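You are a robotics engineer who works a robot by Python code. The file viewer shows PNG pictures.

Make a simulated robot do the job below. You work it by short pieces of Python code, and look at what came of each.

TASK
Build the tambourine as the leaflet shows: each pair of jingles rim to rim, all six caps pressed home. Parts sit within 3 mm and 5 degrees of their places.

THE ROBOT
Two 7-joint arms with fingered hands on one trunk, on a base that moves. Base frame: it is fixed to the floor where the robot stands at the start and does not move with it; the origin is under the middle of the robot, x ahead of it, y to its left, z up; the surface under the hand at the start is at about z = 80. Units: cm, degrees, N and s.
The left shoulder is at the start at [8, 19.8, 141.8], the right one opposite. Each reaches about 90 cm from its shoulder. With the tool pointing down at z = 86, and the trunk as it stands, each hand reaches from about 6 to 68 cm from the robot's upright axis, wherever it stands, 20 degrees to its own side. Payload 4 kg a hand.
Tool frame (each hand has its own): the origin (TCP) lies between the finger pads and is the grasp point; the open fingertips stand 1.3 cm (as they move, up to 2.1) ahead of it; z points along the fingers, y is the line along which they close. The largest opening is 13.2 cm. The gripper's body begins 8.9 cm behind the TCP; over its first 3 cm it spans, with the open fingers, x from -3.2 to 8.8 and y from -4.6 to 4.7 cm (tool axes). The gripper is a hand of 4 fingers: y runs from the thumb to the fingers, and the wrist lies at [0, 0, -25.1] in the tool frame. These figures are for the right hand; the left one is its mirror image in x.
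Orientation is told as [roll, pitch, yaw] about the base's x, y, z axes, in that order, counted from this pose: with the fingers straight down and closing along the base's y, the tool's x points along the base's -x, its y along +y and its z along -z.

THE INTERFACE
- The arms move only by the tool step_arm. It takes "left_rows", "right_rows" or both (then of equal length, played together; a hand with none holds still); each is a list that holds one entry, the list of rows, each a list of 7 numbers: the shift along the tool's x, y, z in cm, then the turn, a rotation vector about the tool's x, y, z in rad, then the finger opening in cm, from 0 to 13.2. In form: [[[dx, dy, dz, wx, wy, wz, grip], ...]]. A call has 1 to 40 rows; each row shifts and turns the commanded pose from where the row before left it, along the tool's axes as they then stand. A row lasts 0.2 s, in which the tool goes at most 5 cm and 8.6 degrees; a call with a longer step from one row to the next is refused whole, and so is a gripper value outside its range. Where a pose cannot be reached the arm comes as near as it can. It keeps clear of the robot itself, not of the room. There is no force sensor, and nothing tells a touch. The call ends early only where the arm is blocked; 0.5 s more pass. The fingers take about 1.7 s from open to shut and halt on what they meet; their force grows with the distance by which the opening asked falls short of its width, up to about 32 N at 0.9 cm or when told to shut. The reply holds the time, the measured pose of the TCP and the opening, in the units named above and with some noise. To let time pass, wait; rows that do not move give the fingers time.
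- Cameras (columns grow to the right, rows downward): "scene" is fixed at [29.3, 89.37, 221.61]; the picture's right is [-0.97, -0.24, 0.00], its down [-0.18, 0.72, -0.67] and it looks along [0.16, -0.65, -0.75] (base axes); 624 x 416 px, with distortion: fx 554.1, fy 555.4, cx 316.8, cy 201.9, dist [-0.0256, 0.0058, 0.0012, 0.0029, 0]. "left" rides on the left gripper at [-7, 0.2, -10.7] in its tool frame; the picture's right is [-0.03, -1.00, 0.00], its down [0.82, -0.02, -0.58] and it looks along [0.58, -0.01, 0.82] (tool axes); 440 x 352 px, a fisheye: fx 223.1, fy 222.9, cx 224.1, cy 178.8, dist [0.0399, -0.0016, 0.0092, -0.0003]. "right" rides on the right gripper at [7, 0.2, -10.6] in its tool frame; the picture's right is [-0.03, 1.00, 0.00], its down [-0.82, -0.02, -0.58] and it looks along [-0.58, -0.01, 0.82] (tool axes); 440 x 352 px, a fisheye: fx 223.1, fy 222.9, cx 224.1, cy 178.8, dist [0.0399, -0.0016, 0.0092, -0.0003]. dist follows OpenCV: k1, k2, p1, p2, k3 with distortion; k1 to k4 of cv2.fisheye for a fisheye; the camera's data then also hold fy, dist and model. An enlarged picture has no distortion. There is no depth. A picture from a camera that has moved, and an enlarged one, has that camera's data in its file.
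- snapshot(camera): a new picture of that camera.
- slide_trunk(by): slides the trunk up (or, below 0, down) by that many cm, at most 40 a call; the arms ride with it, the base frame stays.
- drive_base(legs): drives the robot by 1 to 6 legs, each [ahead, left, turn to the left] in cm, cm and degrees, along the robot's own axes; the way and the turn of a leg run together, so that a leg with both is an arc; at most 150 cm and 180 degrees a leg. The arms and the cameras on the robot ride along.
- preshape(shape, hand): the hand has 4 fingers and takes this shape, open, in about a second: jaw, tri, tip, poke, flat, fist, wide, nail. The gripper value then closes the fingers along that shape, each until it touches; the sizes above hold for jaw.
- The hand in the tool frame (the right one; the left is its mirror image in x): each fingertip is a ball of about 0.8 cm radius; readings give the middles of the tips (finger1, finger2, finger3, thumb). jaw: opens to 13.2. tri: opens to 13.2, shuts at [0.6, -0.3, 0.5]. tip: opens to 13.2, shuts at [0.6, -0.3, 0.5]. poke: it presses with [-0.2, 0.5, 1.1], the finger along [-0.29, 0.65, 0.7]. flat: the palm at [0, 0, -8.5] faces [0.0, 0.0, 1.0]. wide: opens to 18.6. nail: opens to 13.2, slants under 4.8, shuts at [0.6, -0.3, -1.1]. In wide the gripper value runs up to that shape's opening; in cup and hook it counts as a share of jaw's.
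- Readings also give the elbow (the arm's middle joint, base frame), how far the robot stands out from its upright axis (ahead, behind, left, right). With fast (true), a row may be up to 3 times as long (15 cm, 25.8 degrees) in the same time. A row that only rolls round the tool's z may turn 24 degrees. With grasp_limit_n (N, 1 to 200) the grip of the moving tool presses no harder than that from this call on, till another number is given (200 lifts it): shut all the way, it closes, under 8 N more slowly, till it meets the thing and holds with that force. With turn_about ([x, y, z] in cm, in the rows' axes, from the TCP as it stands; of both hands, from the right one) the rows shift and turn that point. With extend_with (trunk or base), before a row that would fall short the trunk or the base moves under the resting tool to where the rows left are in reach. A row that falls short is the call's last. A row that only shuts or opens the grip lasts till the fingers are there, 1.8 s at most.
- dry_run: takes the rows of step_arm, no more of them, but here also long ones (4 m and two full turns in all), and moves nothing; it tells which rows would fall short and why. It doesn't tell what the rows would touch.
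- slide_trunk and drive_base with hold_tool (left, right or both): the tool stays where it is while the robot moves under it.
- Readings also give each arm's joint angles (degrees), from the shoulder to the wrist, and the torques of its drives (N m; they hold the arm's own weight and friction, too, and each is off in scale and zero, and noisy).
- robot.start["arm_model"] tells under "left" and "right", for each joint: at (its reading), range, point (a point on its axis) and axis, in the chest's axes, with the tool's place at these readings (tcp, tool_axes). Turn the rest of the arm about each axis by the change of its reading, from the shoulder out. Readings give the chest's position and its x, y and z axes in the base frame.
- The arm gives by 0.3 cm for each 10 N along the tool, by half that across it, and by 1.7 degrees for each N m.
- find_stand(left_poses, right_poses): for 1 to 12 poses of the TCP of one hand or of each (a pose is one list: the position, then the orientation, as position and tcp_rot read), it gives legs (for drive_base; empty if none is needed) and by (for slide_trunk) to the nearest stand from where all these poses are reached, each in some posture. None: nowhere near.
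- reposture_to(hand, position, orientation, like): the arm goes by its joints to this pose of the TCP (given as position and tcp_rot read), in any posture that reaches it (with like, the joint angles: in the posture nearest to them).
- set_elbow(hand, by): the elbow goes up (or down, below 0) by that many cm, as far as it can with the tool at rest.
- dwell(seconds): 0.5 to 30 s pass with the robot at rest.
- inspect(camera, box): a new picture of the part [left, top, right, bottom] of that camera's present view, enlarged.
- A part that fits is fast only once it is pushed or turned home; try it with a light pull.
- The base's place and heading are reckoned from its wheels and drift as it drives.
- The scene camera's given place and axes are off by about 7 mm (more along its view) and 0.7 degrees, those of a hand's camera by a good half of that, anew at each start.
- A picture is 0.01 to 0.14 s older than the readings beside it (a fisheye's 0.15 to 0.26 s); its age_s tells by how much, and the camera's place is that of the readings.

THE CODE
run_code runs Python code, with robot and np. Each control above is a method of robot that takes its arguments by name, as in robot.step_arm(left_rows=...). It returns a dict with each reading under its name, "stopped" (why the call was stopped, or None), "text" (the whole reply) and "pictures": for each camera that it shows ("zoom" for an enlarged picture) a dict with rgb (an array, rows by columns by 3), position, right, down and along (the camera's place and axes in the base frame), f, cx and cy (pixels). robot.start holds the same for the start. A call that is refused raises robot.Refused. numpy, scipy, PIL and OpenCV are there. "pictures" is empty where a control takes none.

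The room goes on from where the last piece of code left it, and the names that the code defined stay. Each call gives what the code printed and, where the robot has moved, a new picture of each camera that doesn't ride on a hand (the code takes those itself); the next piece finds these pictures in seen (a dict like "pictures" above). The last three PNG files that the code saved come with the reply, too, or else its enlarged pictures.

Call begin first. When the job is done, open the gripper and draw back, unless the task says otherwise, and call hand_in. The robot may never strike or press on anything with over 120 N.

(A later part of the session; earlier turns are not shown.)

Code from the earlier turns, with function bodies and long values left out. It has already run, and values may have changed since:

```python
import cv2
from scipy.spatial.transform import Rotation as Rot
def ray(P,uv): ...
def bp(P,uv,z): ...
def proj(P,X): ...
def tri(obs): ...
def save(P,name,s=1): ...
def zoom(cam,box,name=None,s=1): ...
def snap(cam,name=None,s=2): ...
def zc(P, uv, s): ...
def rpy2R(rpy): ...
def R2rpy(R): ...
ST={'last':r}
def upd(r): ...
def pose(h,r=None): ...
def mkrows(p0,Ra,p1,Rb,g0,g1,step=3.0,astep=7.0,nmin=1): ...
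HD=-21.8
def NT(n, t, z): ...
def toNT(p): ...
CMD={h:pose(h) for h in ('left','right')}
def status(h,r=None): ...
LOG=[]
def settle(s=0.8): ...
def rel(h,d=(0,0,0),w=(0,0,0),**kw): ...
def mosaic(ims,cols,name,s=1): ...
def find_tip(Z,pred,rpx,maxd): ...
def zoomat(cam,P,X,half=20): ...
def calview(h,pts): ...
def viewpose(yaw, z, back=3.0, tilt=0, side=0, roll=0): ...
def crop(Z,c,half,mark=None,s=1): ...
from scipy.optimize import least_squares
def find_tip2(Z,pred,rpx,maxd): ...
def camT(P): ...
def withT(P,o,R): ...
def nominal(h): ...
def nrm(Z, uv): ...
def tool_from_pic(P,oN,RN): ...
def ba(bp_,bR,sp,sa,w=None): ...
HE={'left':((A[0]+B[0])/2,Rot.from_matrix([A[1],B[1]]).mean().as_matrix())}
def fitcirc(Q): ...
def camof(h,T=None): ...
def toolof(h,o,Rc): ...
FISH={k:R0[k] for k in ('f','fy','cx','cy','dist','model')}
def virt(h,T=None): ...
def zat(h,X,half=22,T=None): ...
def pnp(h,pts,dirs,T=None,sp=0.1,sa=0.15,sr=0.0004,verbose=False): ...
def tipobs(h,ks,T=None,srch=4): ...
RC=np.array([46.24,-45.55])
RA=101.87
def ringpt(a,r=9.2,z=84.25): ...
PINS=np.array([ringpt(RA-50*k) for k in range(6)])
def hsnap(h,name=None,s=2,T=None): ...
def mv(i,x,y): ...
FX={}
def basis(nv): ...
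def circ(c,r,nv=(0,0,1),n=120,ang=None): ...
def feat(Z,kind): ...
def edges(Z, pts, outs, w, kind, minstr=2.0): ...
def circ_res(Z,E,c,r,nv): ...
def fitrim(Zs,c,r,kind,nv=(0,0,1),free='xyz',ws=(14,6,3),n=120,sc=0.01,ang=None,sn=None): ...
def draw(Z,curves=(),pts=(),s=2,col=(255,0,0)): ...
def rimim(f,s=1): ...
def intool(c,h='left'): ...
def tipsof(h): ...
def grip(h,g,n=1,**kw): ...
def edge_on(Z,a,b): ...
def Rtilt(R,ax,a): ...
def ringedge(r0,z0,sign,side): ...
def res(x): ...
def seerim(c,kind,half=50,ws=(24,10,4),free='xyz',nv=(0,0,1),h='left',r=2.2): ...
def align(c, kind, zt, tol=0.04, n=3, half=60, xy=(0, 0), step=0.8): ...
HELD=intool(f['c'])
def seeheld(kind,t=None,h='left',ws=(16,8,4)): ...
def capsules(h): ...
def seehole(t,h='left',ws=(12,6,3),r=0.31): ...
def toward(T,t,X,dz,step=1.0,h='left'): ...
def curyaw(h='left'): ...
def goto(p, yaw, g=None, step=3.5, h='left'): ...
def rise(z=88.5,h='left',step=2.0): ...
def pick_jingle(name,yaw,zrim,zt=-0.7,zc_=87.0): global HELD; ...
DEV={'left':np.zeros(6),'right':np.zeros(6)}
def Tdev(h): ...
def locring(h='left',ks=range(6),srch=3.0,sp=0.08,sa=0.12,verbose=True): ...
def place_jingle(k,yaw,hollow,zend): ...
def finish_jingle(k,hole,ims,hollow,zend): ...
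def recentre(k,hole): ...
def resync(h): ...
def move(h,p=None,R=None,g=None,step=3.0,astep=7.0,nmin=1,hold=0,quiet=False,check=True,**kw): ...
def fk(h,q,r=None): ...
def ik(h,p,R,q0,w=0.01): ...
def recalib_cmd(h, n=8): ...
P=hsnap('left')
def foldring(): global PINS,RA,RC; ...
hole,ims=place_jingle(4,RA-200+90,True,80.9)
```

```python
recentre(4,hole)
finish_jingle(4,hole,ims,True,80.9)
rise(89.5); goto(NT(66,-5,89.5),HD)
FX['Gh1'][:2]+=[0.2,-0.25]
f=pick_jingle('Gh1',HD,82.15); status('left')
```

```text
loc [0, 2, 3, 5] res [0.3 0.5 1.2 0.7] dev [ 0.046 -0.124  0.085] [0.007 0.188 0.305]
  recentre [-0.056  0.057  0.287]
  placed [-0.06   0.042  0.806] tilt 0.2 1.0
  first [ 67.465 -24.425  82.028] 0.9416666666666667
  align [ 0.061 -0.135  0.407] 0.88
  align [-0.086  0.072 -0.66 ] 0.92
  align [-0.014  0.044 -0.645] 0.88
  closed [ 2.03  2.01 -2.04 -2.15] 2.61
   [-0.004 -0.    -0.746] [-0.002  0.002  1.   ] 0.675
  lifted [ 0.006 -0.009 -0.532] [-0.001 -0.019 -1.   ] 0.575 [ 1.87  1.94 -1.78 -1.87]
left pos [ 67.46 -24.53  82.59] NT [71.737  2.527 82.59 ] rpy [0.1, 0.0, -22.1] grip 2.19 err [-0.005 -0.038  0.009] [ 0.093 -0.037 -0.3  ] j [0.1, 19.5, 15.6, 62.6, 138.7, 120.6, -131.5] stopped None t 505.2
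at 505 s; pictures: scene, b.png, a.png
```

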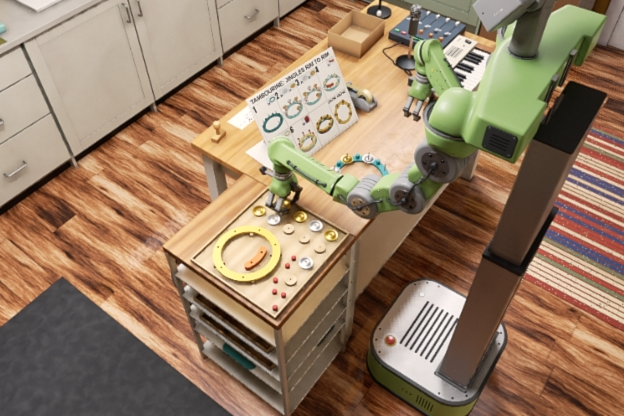

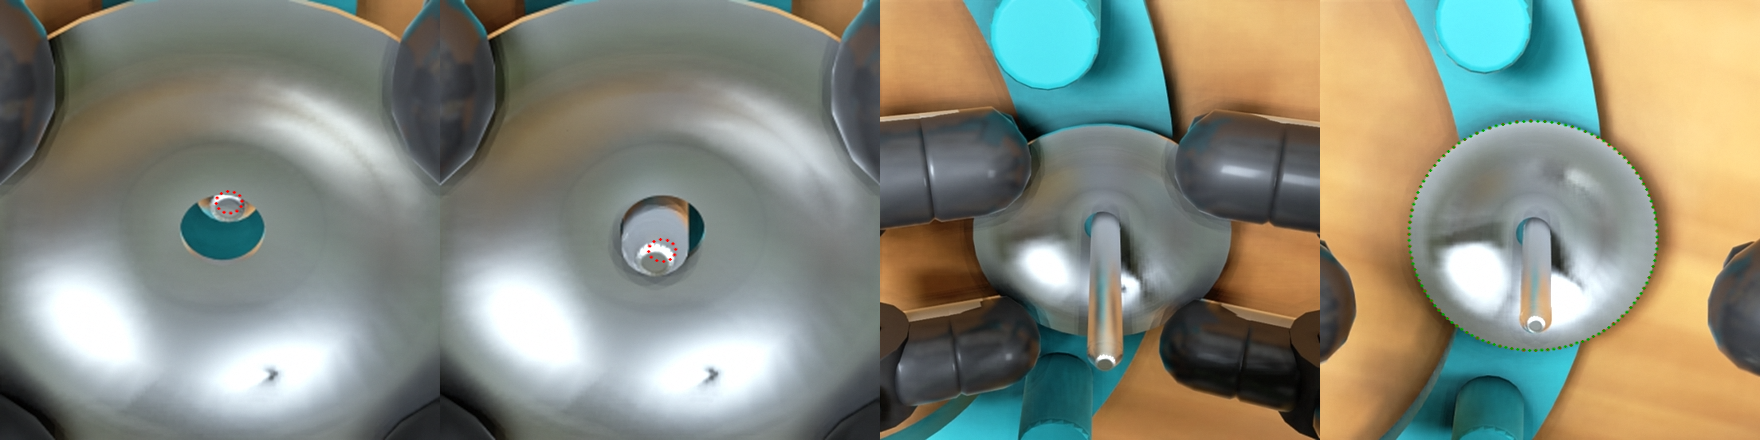

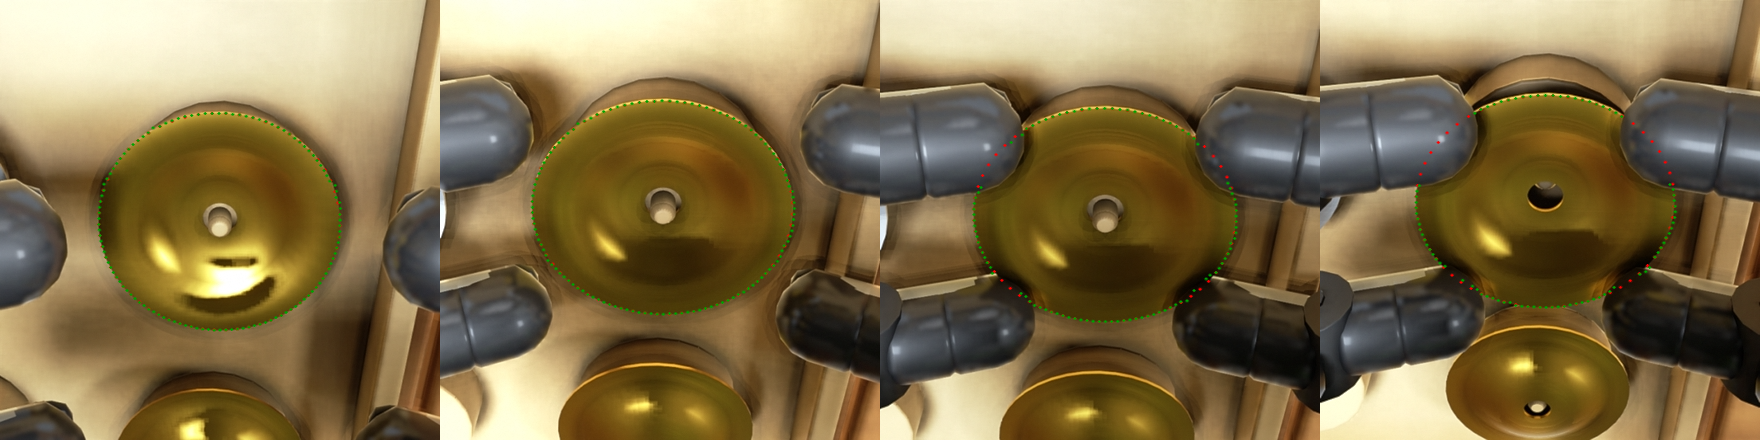

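```python
rise(89.5,step=1.5); goto(NT(64,-10,90),HD)
hole,ims=place_jingle(5,RA-250+90,True,80.9); mosaic(ims,2,'a.png'); status('left')
```

```text
hole [-0.029 -0.001 -0.06 ] 0.7166666666666667
  loc [0, 1, 2, 3, 4, 5] res [1.4 0.2 0.3 0.4 1.  0.2] dev [ 0.05  -0.187  0.216] [-0.066  0.03   0.366]
  loc [1, 3, 4] res [0.4 0.8 0.3] dev [ 0.035 -0.217  0.149] [0.017 0.111 0.451]
  pin-hole [ 0.002  0.042 -1.233] [-0.047  0.004 -0.06 ]
  loc [1, 3, 4] res [0.4 0.6 0.2] dev [-0.025 -0.206  0.17 ] [0.077 0.132 0.473]
  pin-hole [ 0.059 -0.011 -0.321] [-0.048  0.004 -0.06 ]
  in [-0.014 -0.023  0.   ] 0.8
left pos [ 38.37 -50.11  83.71] NT [ 54.348 -32.088  83.71 ] rpy [0.0, 0.0, -57.8] grip 1.88 err [ 0.022  0.009 -0.01 ] [0.    0.    0.133] j [-47.5, 12.9, 20.8, 67.4, 135.5, 126.0, -123.0] stopped None t 516.4
at 516 s; pictures: scene, a.png
```

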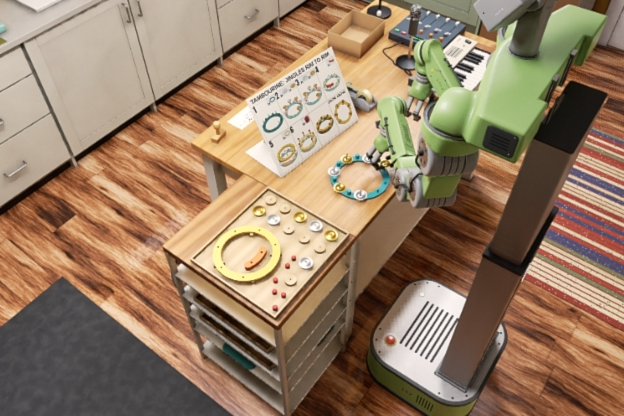

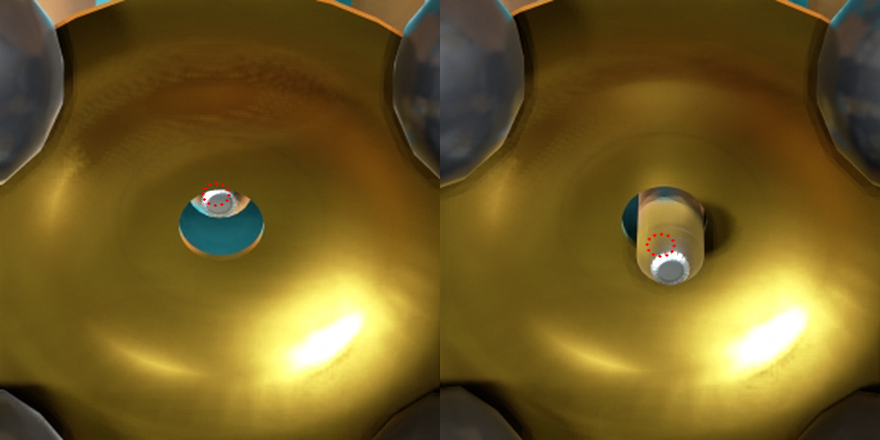

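```python
print(tipsof('left'))
finish_jingle(5,hole,ims,True,80.9)
rise(90); goto(NT(60,-24,91),HD+40,g=6); settle(0.8); DEV['left']=np.zeros(6)
T,ims,n=locring(srch=4.5,sp=0.2,sa=0.3); foldring()
P=hsnap('left',T=Tdev('left')); save(draw(P,[PINS],s=2.5),'a.png')
```

```text
[[-1.79  1.69 -1.08]
 [ 1.75  1.75 -1.08]
 [ 1.78 -1.77 -1.08]
 [-1.94 -1.78 -1.12]]
  placed [-0.144  0.037  0.833] tilt 0.1 0.9833333333333333
  loc [1, 2, 3, 5] res [0.6 0.2 0.5 0.6] dev [-0.088 -0.07  -0.006] [0.045 0.018 0.052]
  ring now [ 46.236 -45.408] 102.01468291104354
at 526 s; pictures: scene, b.png, a.png
```

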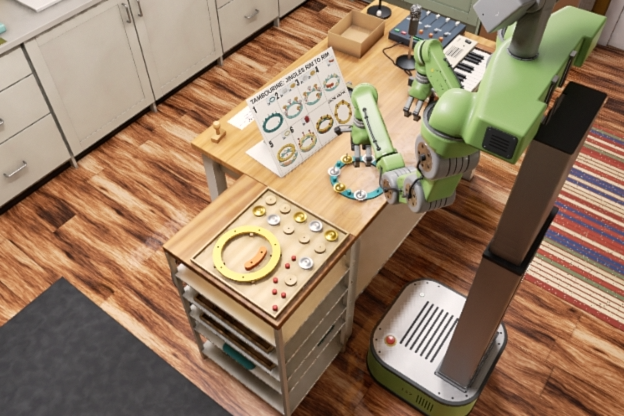

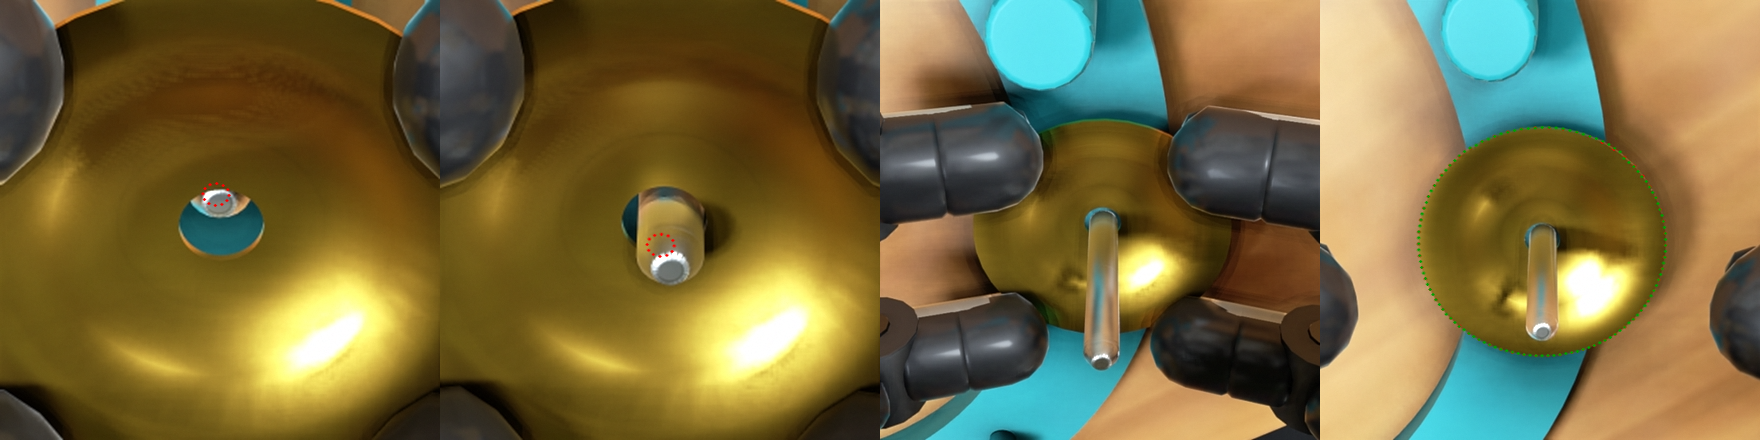

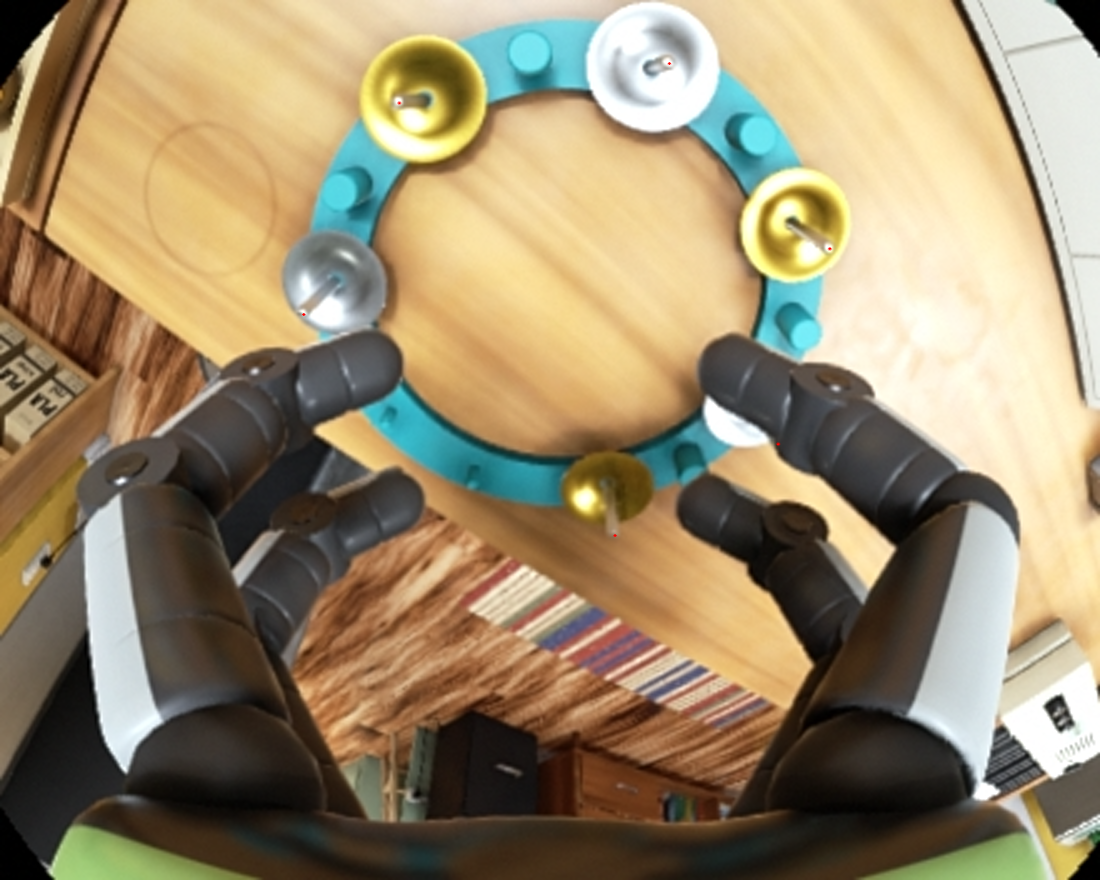

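```python
Vt=withT(FISH,*HE['left'])
def onx(uv,x):
    d=ray(Vt,(np.array(uv)+0.5)/2.5-0.5)[0]; o=Vt['position']; return o+d*(x-o[0])/d[0]
for nm,uv,x in [('knuckle',(333,360),-2.7),('knuckle',(775,368),-2.7),('mid',(163,457),-2.8),('kn far',(365,515),0.9),('kn far',(733,525),0.9)]: print(nm,onx(uv,x))
WV=[]
goto(NT(56,-3,87),HD+90,g=6); settle(0.8); WV.append(hsnap('left')); WV.append(zat('left',NT(51,0.5,81),55))
goto(NT(52,4,87),HD+90); settle(0.8); WV.append(hsnap('left')); WV.append(zat('left',NT(51,0.5,81),55))
mosaic([cv2.resize(w['rgb'],None,fx=1.5,fy=1.5,interpolation=cv2.INTER_CUBIC) for w in WV],2,'a.png')
```

```text
knuckle [-2.7    3.959 -1.628]
knuckle [-2.7   -4.035 -1.642]
mid [-2.8    5.587 -4.808]
kn far [ 0.9    3.959 -1.77 ]
kn far [ 0.9   -3.894 -1.897]
at 531 s; pictures: scene, a.png
```

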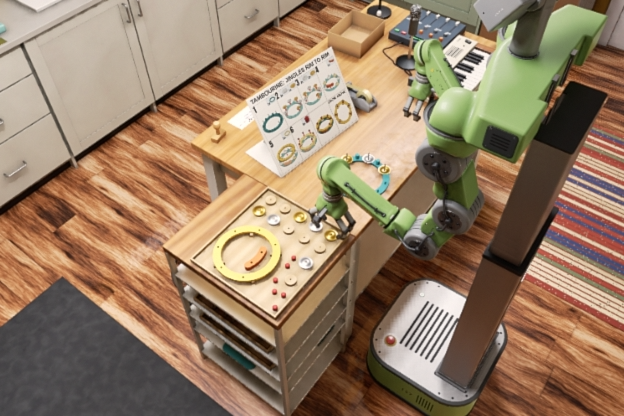

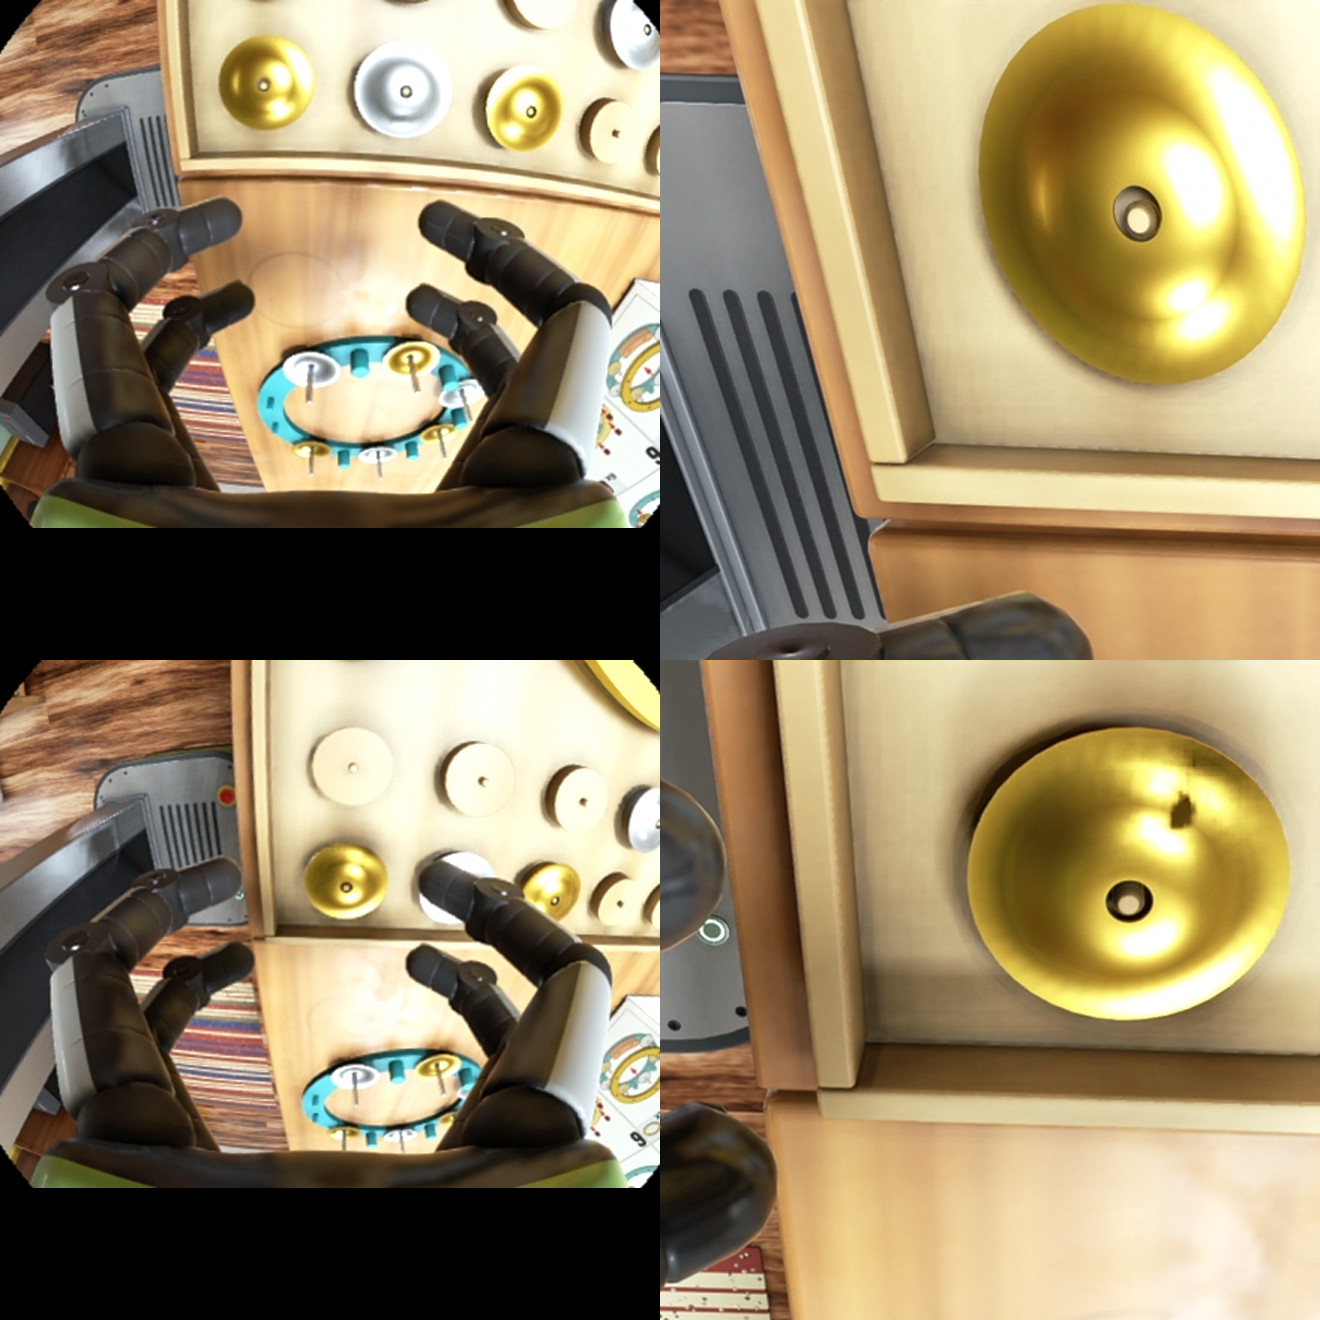

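```python
Za,Zb=WV[1],WV[3]
def w(Z,x,y,ox,oy): return (Z,zc(Z,(x-ox,y-oy),1.5))
for nm,a,b in [('top inner',(906,464),(855,1088)),('foot',(934,442),(867,1043)),('top outer',(880,501),(823,1116)),('peg',(1138,219),(1129,904))]:
    X,e=tri([w(Za,*a,660,0),w(Zb,*b,660,660)]); print(nm,toNT(X),e)
for Z in (Za,Zb):
    f=fitrim(Z,NT(52.5,2.3,81.65),2.2,'G',ws=(30,10,4)); print(toNT(f['c']),f['inl'])
```

```text
top inner [48.848 -0.528 81.834] [array([-2.6,  1.7]), array([ 2.6, -1.9])]
foot [48.871 -0.489 80.688] [array([-2.5,  1.6]), array([ 2.4, -1.8])]
top outer [48.289 -1.118 81.794] [array([-2. ,  1.3]), array([ 1.9, -1.5])]
peg [52.856  2.837 82.086] [array([-3.2,  2.1]), array([ 3.3, -1.9])]
[52.928  2.937 81.645] 1.0
[52.785  2.937 81.871] 0.7583333333333333
at 531 s; pictures: none, as the robot has not moved
```

```python
def pick_jingle(name,yaw,zrim,zt=-0.7,zc_=87.0,g=4.0):
    global HELD
    kind=name[0]; c=np.r_[FX[name][:2],zrim]; ims=[]
    rise(zc_); goto(np.r_[c[:2],max(zc_,CMD['left'][0][2])],yaw,g=g)
    move('left',c+[0,0,3],quiet=True); settle(0.7)
    f=seerim(c,kind,60,ws=(45,16,5)); print('  first',f['c'],f['inl']); ims.append(rimim(f))
    if f['inl']<0.6 or np.linalg.norm(f['c']-c)>0.9: save(ims[0],'a.png',2); raise RuntimeError('bad first fit')
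    f=align(f['c'],kind,0.3,n=2,tol=0.15,half=64,step=1.2)
    f=align(f['c'],kind,zt,n=2,half=66,tol=0.09,step=0.5); ims.append(rimim(f)); c0=f['c']
    r=grip('left',1.6,grasp_limit_n=4); settle(0.7); print('  closed',tipsof('left')[:,1],ST['last']['left_grip_width'])
    f=seerim(f['c'],kind,66,free='xyzab',ws=(16,8,4)); print('  ',intool(f['c']),f['n'],f['inl']); ims.append(rimim(f))
    if f['n'][2]<0.995 or f['inl']<0.35: mosaic(ims,3,'a.png'); raise RuntimeError('tilted')
    HELD=intool(f['c'])
    rel('left',(0,0,1.0),step=0.25,quiet=True); settle(0.5)
    f=seeheld(kind); print('  lifted',f['t'],f['nt'],f['inl'],tipsof('left')[:,1],ST['last']['left_grip_width']); ims.append(rimim(f)); HELD=f['t']
    mosaic(ims,4,'a.png')
    if f['nt'][2]>-0.995 or f['inl']<0.35 or abs(f['t'][2]+0.6)>0.3: raise RuntimeError('bad hold')
    return f
FX['Sd2'][:2]+=[0.2,-0.1]
f=pick_jingle('Sd2',HD+90,81.7,zt=-0.68,g=3.6)
```

```text
first [ 69.824 -18.87   81.764] 1.0
  align [ 0.088 -0.082  0.135] 0.73
  align [-0.053  0.062  0.354] 0.78
  align [ 0.071 -0.009 -0.692] 0.81
  closed [ 1.78  1.83 -1.85 -1.92] 2.14
   [ 0.115 -0.068 -0.248] [0.016 0.055 0.998] 0.4166666666666667
  lifted [ 0.065 -0.139 -0.306] [-0.03  -0.014 -0.999] 0.475 [ 1.78  1.63 -1.85 -1.92] 2.04
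at 543 s; pictures: scene, a.png
```

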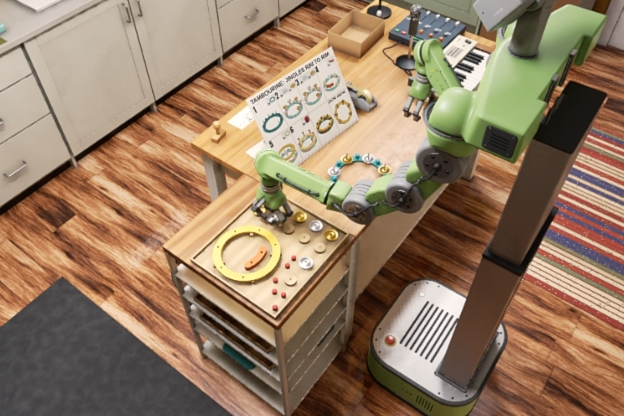

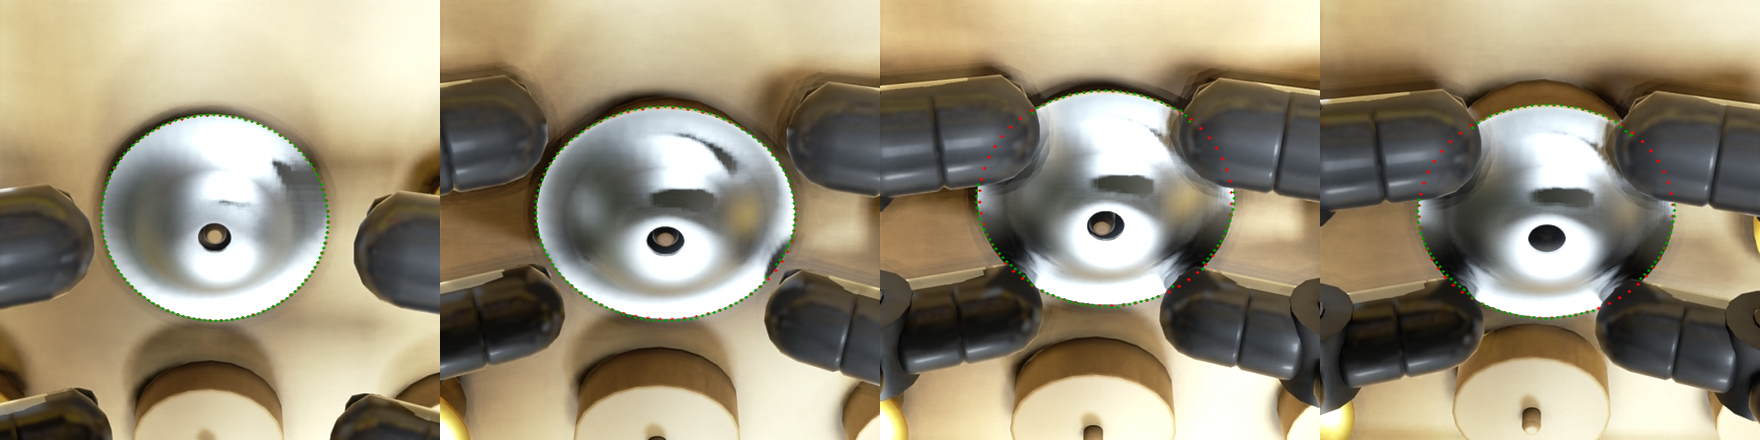

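```python
def seeheld2(kind,t,hollow):
    p,R=CMD['left']; c=p+R@t; Z=zat('left',c,60)
    Zt=withT(Z,*HE['left'])   # work in tool frame
    ang=np.r_[np.arange(-27,28,2),np.arange(153,208,2),np.arange(72,110,2),np.arange(252,290,2)]
    best=None
    x=np.r_[t,0,0]
    def model(x):
        nv=np.array([x[3],x[4],1.]); nv/=np.linalg.norm(nv); return x[:3],nv
    for w in (14,7,4):
        c,nv=model(x); Es=[]
        for a0,a1 in ((-27,28),(153,208),(75,106),(255,286)):
            A_=np.arange(a0,a1,1.5); E,st,good=edges(Zt,circ(c,2.2,nv,ang=A_),circ(c,2.25,nv,ang=A_),w,kind); Es.append(E)
        E=np.vstack(Es)
        def res(x):
            c,nv=model(x); return np.r_[circ_res(Zt,E,c,2.2,nv),x[3:]*0.3]
        for fs in (0.06,0.02,0.01): x=least_squares(res,x,loss='cauchy',f_scale=fs).x
    c,nv=model(x); e=res(x)[:-2]
    hc=c+nv*(0.5 if hollow else -0.5)
    g=fitrim(Zt,hc,0.31,'L',free='xy',ws=(10,5,3),n=60,sc=0.008)
    print('  held rim',c,'n',nv,'inl',(np.abs(e)<0.02).mean().round(2),'hole pred',hc,'seen',g['c'],g['inl'])
    return c,nv,g['c'],draw(Zt,[circ(c,2.2,nv,60),circ(g['c'],0.31,n=20)],E,1.5)
rise(88,step=1.0); goto(NT(64,-7,88),12); settle(0.6)
o=[seeheld2(k,np.array([0,-0.08,-0.5]),False) for k in 'SL']; mosaic([a[3] for a in o],2,'a.png'); print(tipsof('left'))
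```

```text
held rim [ 0.011 -0.153 -0.407] n [-0.013  0.009  1.   ] inl 0.98 hole pred [ 0.017 -0.157 -0.907] seen [ 0.001 -0.156 -0.907] 0.9666666666666667
  held rim [ 0.015 -0.15  -0.4  ] n [-0.011  0.013  1.   ] inl 0.99 hole pred [ 0.02  -0.157 -0.9  ] seen [ 0.005 -0.157 -0.9  ] 0.95
[[-1.8   1.78 -1.02]
 [ 1.77  1.63 -1.08]
 [ 1.82 -1.85 -1.01]
 [-1.98 -1.92 -1.11]]
at 547 s; pictures: scene, a.png
```

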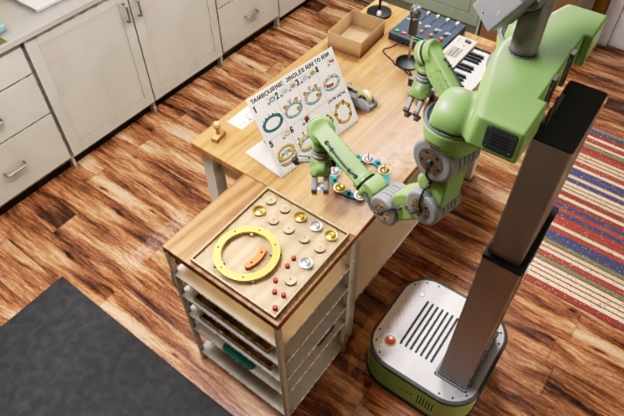

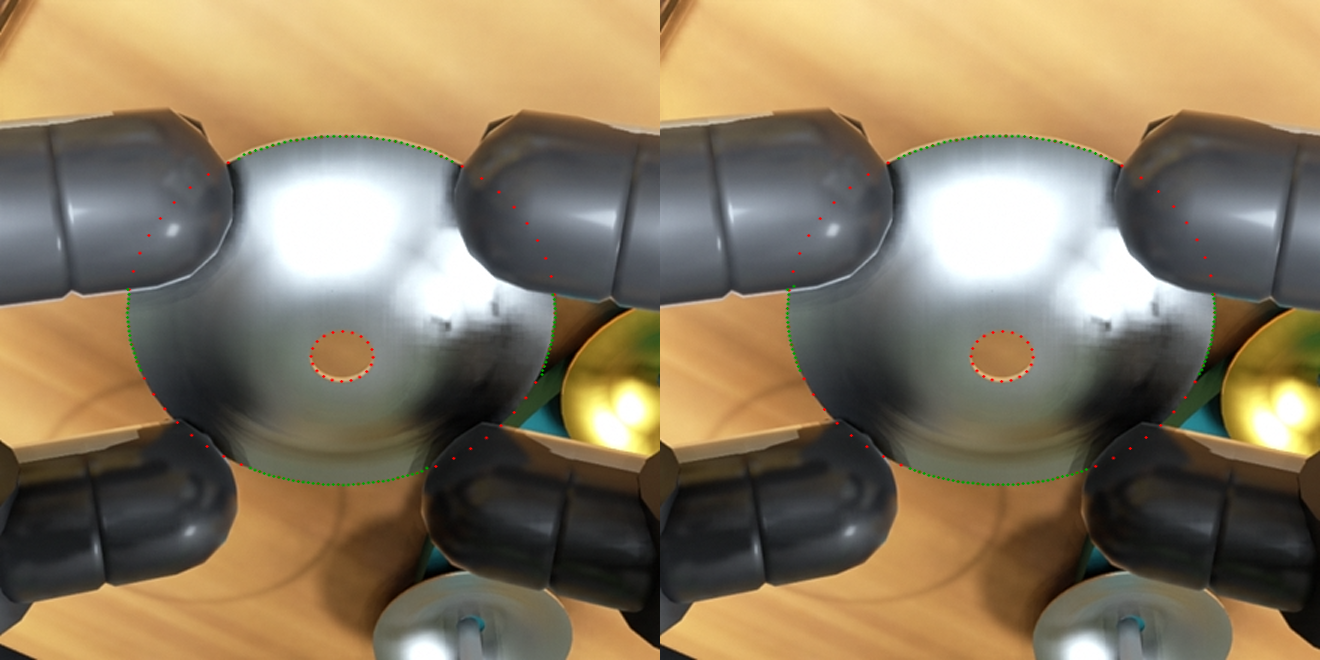

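```python
def place_jingle(k,yaw,t0):
    X=PINS[k]; others=[i for i in range(6) if i!=k]; ims=[]
    rise(88.5,step=1.5); goto(np.r_[X[:2],89.7],yaw); settle(0.8); DEV['left']=np.zeros(6)
    g=seehole(np.array(t0),ws=(14,6,3)); hole=g['t']; print('  hole',hole,g['inl'])
    if g['inl']<0.4 or np.abs(hole-t0).max()>0.12: save(rimim(g,2),'a.png'); raise RuntimeError('hole fit')
    T,_,n=locring(srch=4.5,sp=0.15,sa=0.2)
    if n<3: raise RuntimeError('few pins')
    for dz,st in ((1.4,1.5),(0.35,0.5)):
        toward(T,hole,X,dz,step=st); T,_,n=locring(ks=others); g=seehole(hole)
        if g['inl']>0.6: hole=g['t']
        err=X-(T[0]+T[1]@hole); print('  pin-hole',err,hole)
    for it in range(2):
        if np.hypot(*err[:2])<0.06: break
        toward(T,hole,X,0.35); T,_,n=locring(ks=others); g=seehole(hole); err=X-(T[0]+T[1]@hole); print('  pin-hole',err)
    ims.append(draw(withT(g['Z'],*camof('left',T)),[circ(X,0.1,n=12)],s=1))
    toward(T,hole,X,-0.25,step=0.15); T=Tdev('left'); g=seehole(hole); print('  in',g['t']-hole,g['inl'],ST['last']['left_grip_width']); ims.append(draw(withT(g['Z'],*camof('left',T)),[circ(X,0.1,n=12)],s=1))
    mosaic(ims,2,'a.png')
    if np.abs(g['t']-hole).max()>0.1 and g['inl']>0.5:
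        raise RuntimeError('jingle moved in hand')
    return hole,ims
hole,ims=place_jingle(0,RA-90,o[1][2])
```

```text
hole [-0.022 -0.154 -0.9  ] 0.9833333333333333
  loc [1, 2, 3, 4, 5] res [0.2 0.2 0.1 0.2 0.3] dev [ 0.058 -0.129 -0.042] [0.137 0.188 0.108]
  loc [1, 2, 4] res [0.1 0.2 0.2] dev [ 0.026 -0.109  0.016] [0.091 0.208 0.103]
  pin-hole [ 0.005 -0.027 -1.458] [-0.049 -0.154 -0.9  ]
  loc [1, 4] res [0.1 0.1] dev [ 0.068 -0.097  0.068] [0.058 0.205 0.056]
  pin-hole [-0.042 -0.012 -0.402] [-0.05  -0.154 -0.9  ]
  in [ 0.021 -0.001  0.   ] 0.8333333333333334 1.92
at 555 s; pictures: scene, a.png
```

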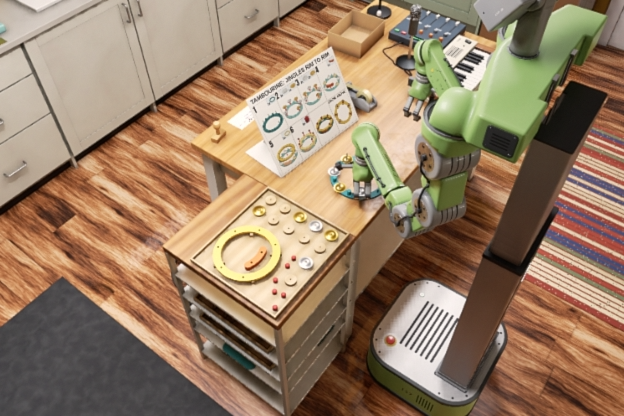

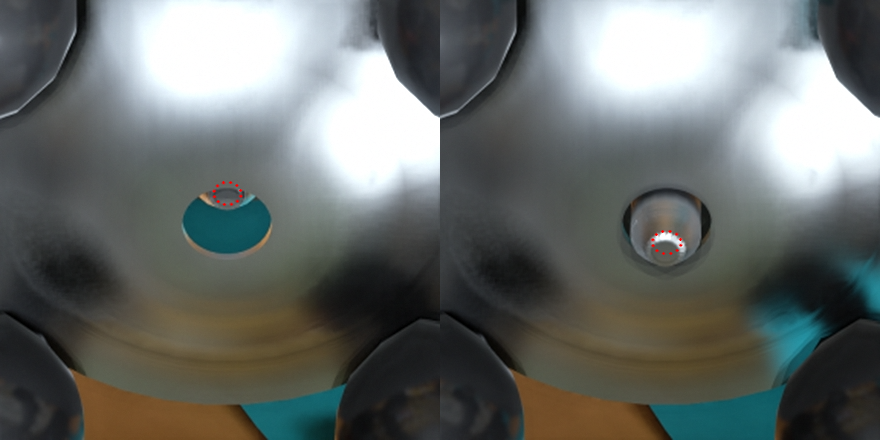

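```python
def finish_jingle(k,hole,ims,zend=82.25,zr=81.27):
    X=PINS[k]; T=Tdev('left'); zh=(T[0]+T[1]@hole)[2]
    rel('left',(0,0,zend-zh),step=0.35,quiet=True); settle(0.5)
    p,R=CMD['left']; ims.append(zat('left',p+R@hole,66)['rgb'])
    grip('left',4.0); settle(0.5)
    rel('left',(0,0,87-CMD['left'][0][2]),step=1.5,quiet=True); settle(0.6)
    T,_,n=locring(verbose=False)
    c=np.r_[X[:2],zr]; Z=zat('left',c,46,T); f=fitrim(Z,c,2.2,'L',free='xyzab',ws=(10,5,3)); f['Z']=Z
    g=fitrim(Z,f['c']+[0,0,0.5],0.31,'L',free='z',ws=(10,5,3),n=60,sc=0.008)
    print('  placed',f['c']-np.r_[X[:2],80.6],'tilt',np.degrees(np.arccos(f['n'][2])).round(1),f['inl'],n); ims.append(rimim(f))
    mosaic(ims,4,'b.png')
finish_jingle(0,hole,ims)
zoom('scene',[345,180,375,205],'c.png',1.3)
```

```text
placed [ 0.054 -0.037  0.811] tilt 1.8 1.0 4
at 561 s; pictures: scene, b.png, c.png
```

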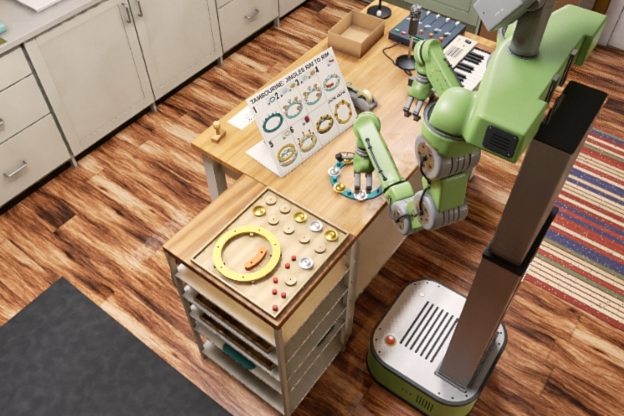

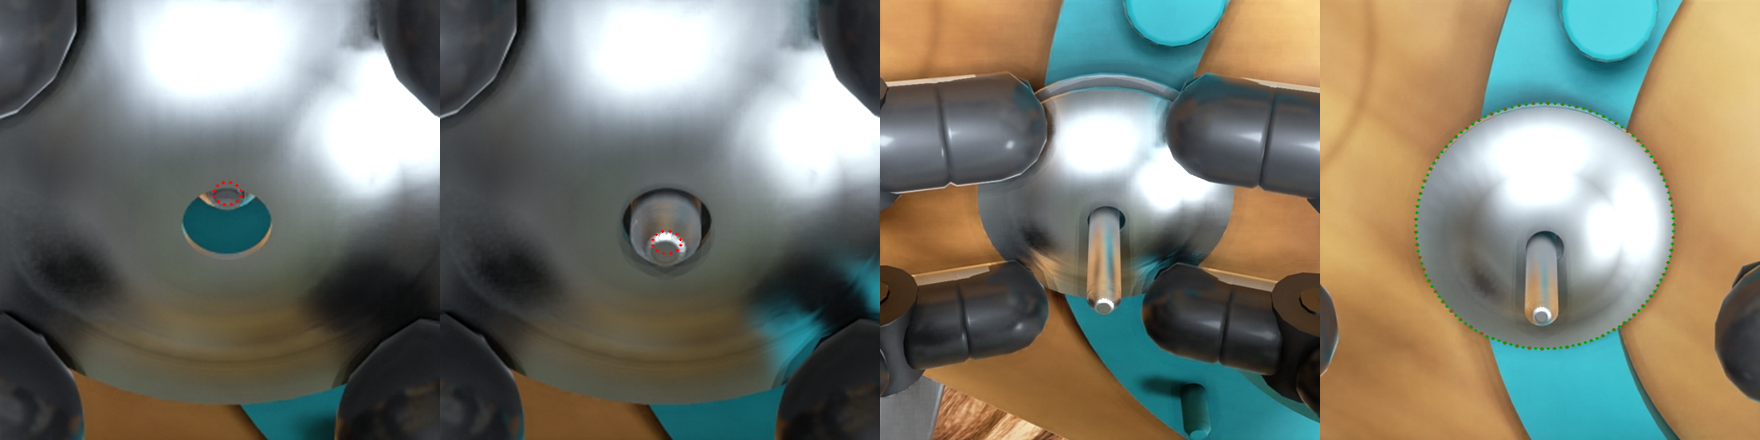

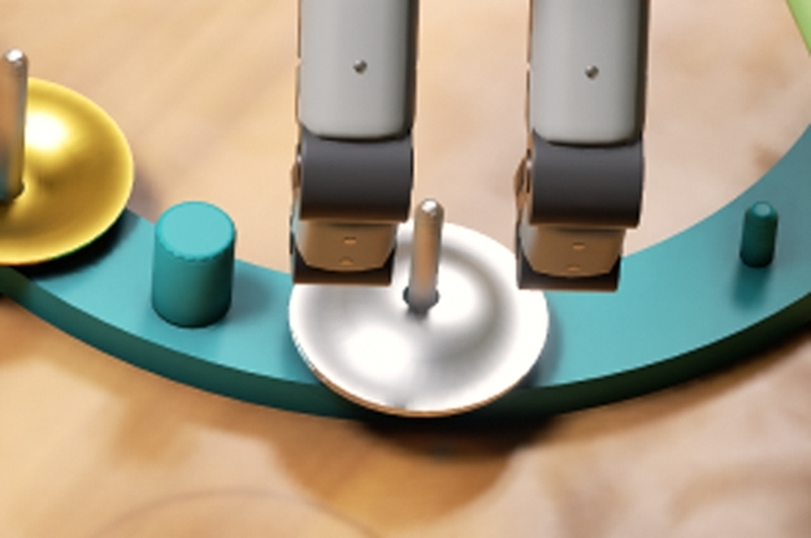

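```python
rise(88.5); goto(NT(67,-2,88.5),HD,g=3.6)
goto(np.r_[FX['Gd3'][:2]+[0.2,-0.1],86],HD-8); settle(0.7)
f=seerim(np.r_[FX['Gd3'][:2]+[0.2,-0.1],81.7],'G',60,ws=(45,16,5)); print(toNT(f['c']),f['inl']); FX['Gd3']=f['c']
yc,yr=fitcirc([FX['y%d'%i] for i in range(1,7)]); print(toNT(np.r_[yc,0]),yr)
P=hsnap('left')
R=CMD['left'][1]; tcp=f['c']+[0,0,-0.68]
kn=[tcp+R@[x,y,-1.7] for x in (-2.7,2.7) for y in (-5.7,-4.7,4.7,5.7)]
save(draw(P,[circ(np.r_[yc,82.75],10.5),np.array(kn)],s=2.5),'a.png'); print(toNT(np.array(kn)), [np.hypot(*(k[:2]-yc)).round(2) for k in kn])
```

```text
[77.893  8.573 81.717] 0.875
[69.726 24.288  0.   ] 9.15561102426183
[[79.794  2.56  82.737]
 [79.93   3.551 82.737]
 [81.205 12.864 82.737]
 [81.341 13.854 82.737]
 [74.444  3.293 82.737]
 [74.58   4.283 82.737]
 [75.855 13.596 82.737]
 [75.991 14.587 82.737]] [np.float64(23.95), np.float64(23.11), np.float64(16.2), np.float64(15.61), np.float64(21.52), np.float64(20.59), np.float64(12.32), np.float64(11.55)]
at 566 s; pictures: scene, a.png
```

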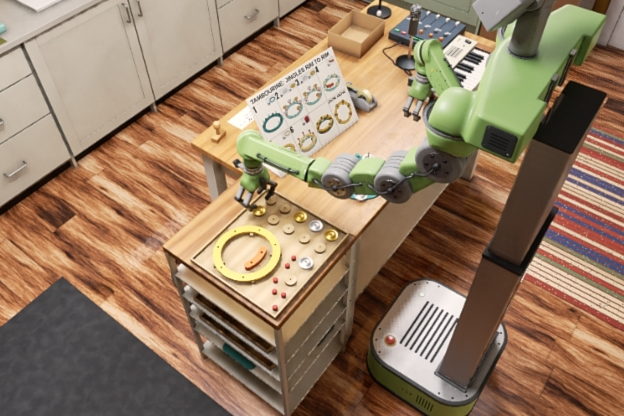

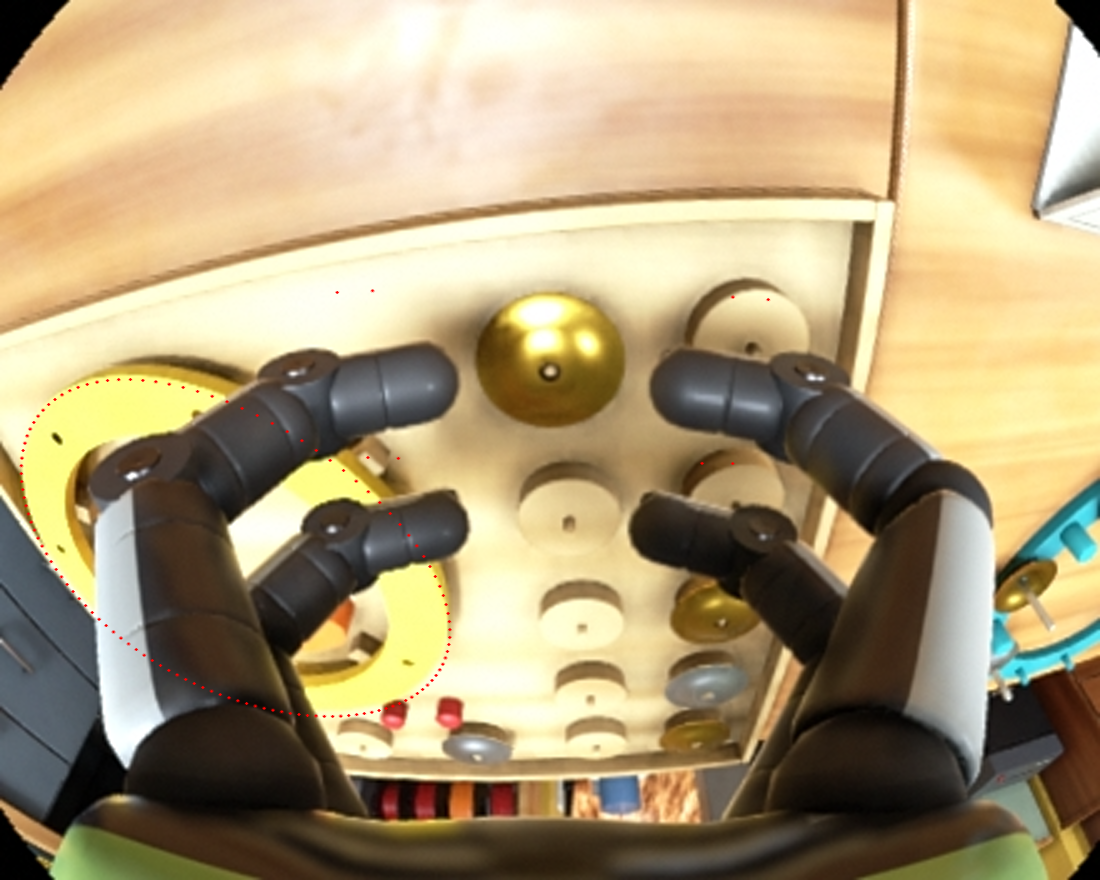

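```python
q=lambda x,y,z: toNT(bp(P,(np.array([x,y])+0.5)/2.5-0.5,z))
print(q(550,228,81.8),q(750,220,81.8),'support',q(385,465,82.1),q(365,445,82.1))
f=pick_jingle('Gd3',HD-20,81.7,zt=-0.7,zc_=86,g=3.6)
```

```text
[81.93   8.107 81.8  ] [81.739  2.81  81.8  ] support [75.185 14.41  82.1  ] [76.042 14.849 82.1  ]
  first [ 75.475 -21.344  81.7  ] 0.85
  align [0.166 0.061 0.275] 0.88
  align [ 0.037 -0.049  0.285] 0.89
  align [-0.067  0.027 -0.635] 0.83
  closed [ 1.94  1.63 -1.76 -2.13] 2.44
   [-0.077 -0.059 -0.499] [-0.002 -0.002  1.   ] 0.575
  lifted [-0.135 -0.032 -0.487] [ 0.001  0.013 -1.   ] 0.55 [ 1.94  1.63 -1.89 -2.13] 2.3
at 575 s; pictures: scene, a.png
```

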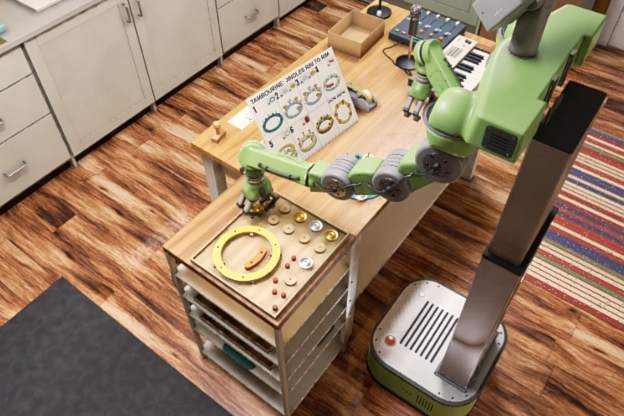

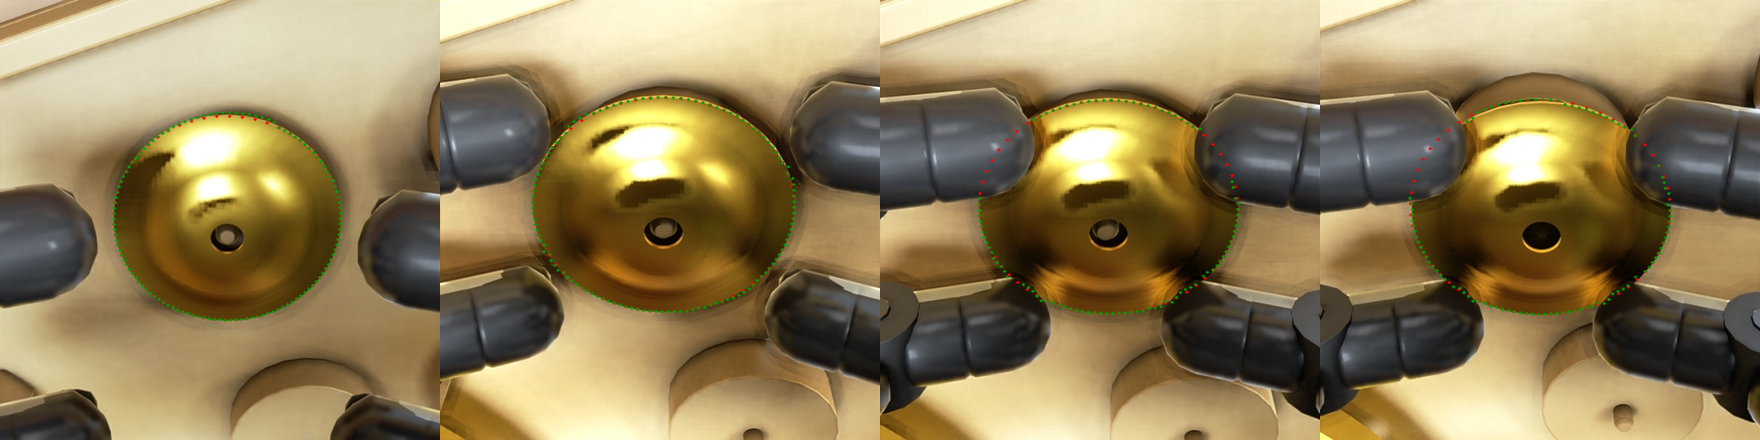

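```python
def measure_held(kind,yaw):
    rise(88,step=1.0); goto(NT(65,-6,88),yaw); settle(0.6)
    o=[seeheld2(k,HELD,False) for k in (kind,'L')]; mosaic([a[3] for a in o],2,'c.png')
    if np.abs(o[0][2]-o[1][2]).max()>0.1: print('  the two fits differ')
    return (o[0][2]+o[1][2])/2
t0=measure_held('G',RA-50-90)
hole,ims=place_jingle(1,RA-50-90,t0)
```

```text
held rim [-0.109 -0.087 -0.367] n [0.004 0.007 1.   ] inl 0.98 hole pred [-0.111 -0.091 -0.867] seen [-0.114 -0.101 -0.867] 0.75
  held rim [-0.104 -0.088 -0.382] n [-0.003  0.008  1.   ] inl 0.9 hole pred [-0.103 -0.092 -0.882] seen [-0.105 -0.096 -0.882] 0.6166666666666667
  hole [-0.117 -0.104 -0.874] 1.0
  loc [1, 2, 3, 4, 5] res [0.3 0.6 1.7 0.2 0.2] dev [-0.056  0.163  0.082] [ 0.202 -0.074  0.134]
  loc [0, 3, 5] res [0.3 0.1 0.5] dev [ 0.069 -0.003  0.008] [0.064 0.001 0.169]
  pin-hole [-0.154  0.184 -1.326] [-0.152 -0.103 -0.874]
  loc [2, 5] res [0.3 1.8] dev [-0.196 -0.119 -0.098] [ 0.117 -0.059  0.408]
  pin-hole [ 0.266  0.119 -0.244] [-0.153 -0.105 -0.874]
  loc [2, 5] res [0.  0.1] dev [-0.243 -0.128 -0.128] [ 0.134 -0.081  0.423]
  pin-hole [ 0.047  0.009 -0.32 ]
  in [ 0.019 -0.006  0.   ] 0.85 1.92
at 589 s; pictures: scene, c.png, a.png
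```

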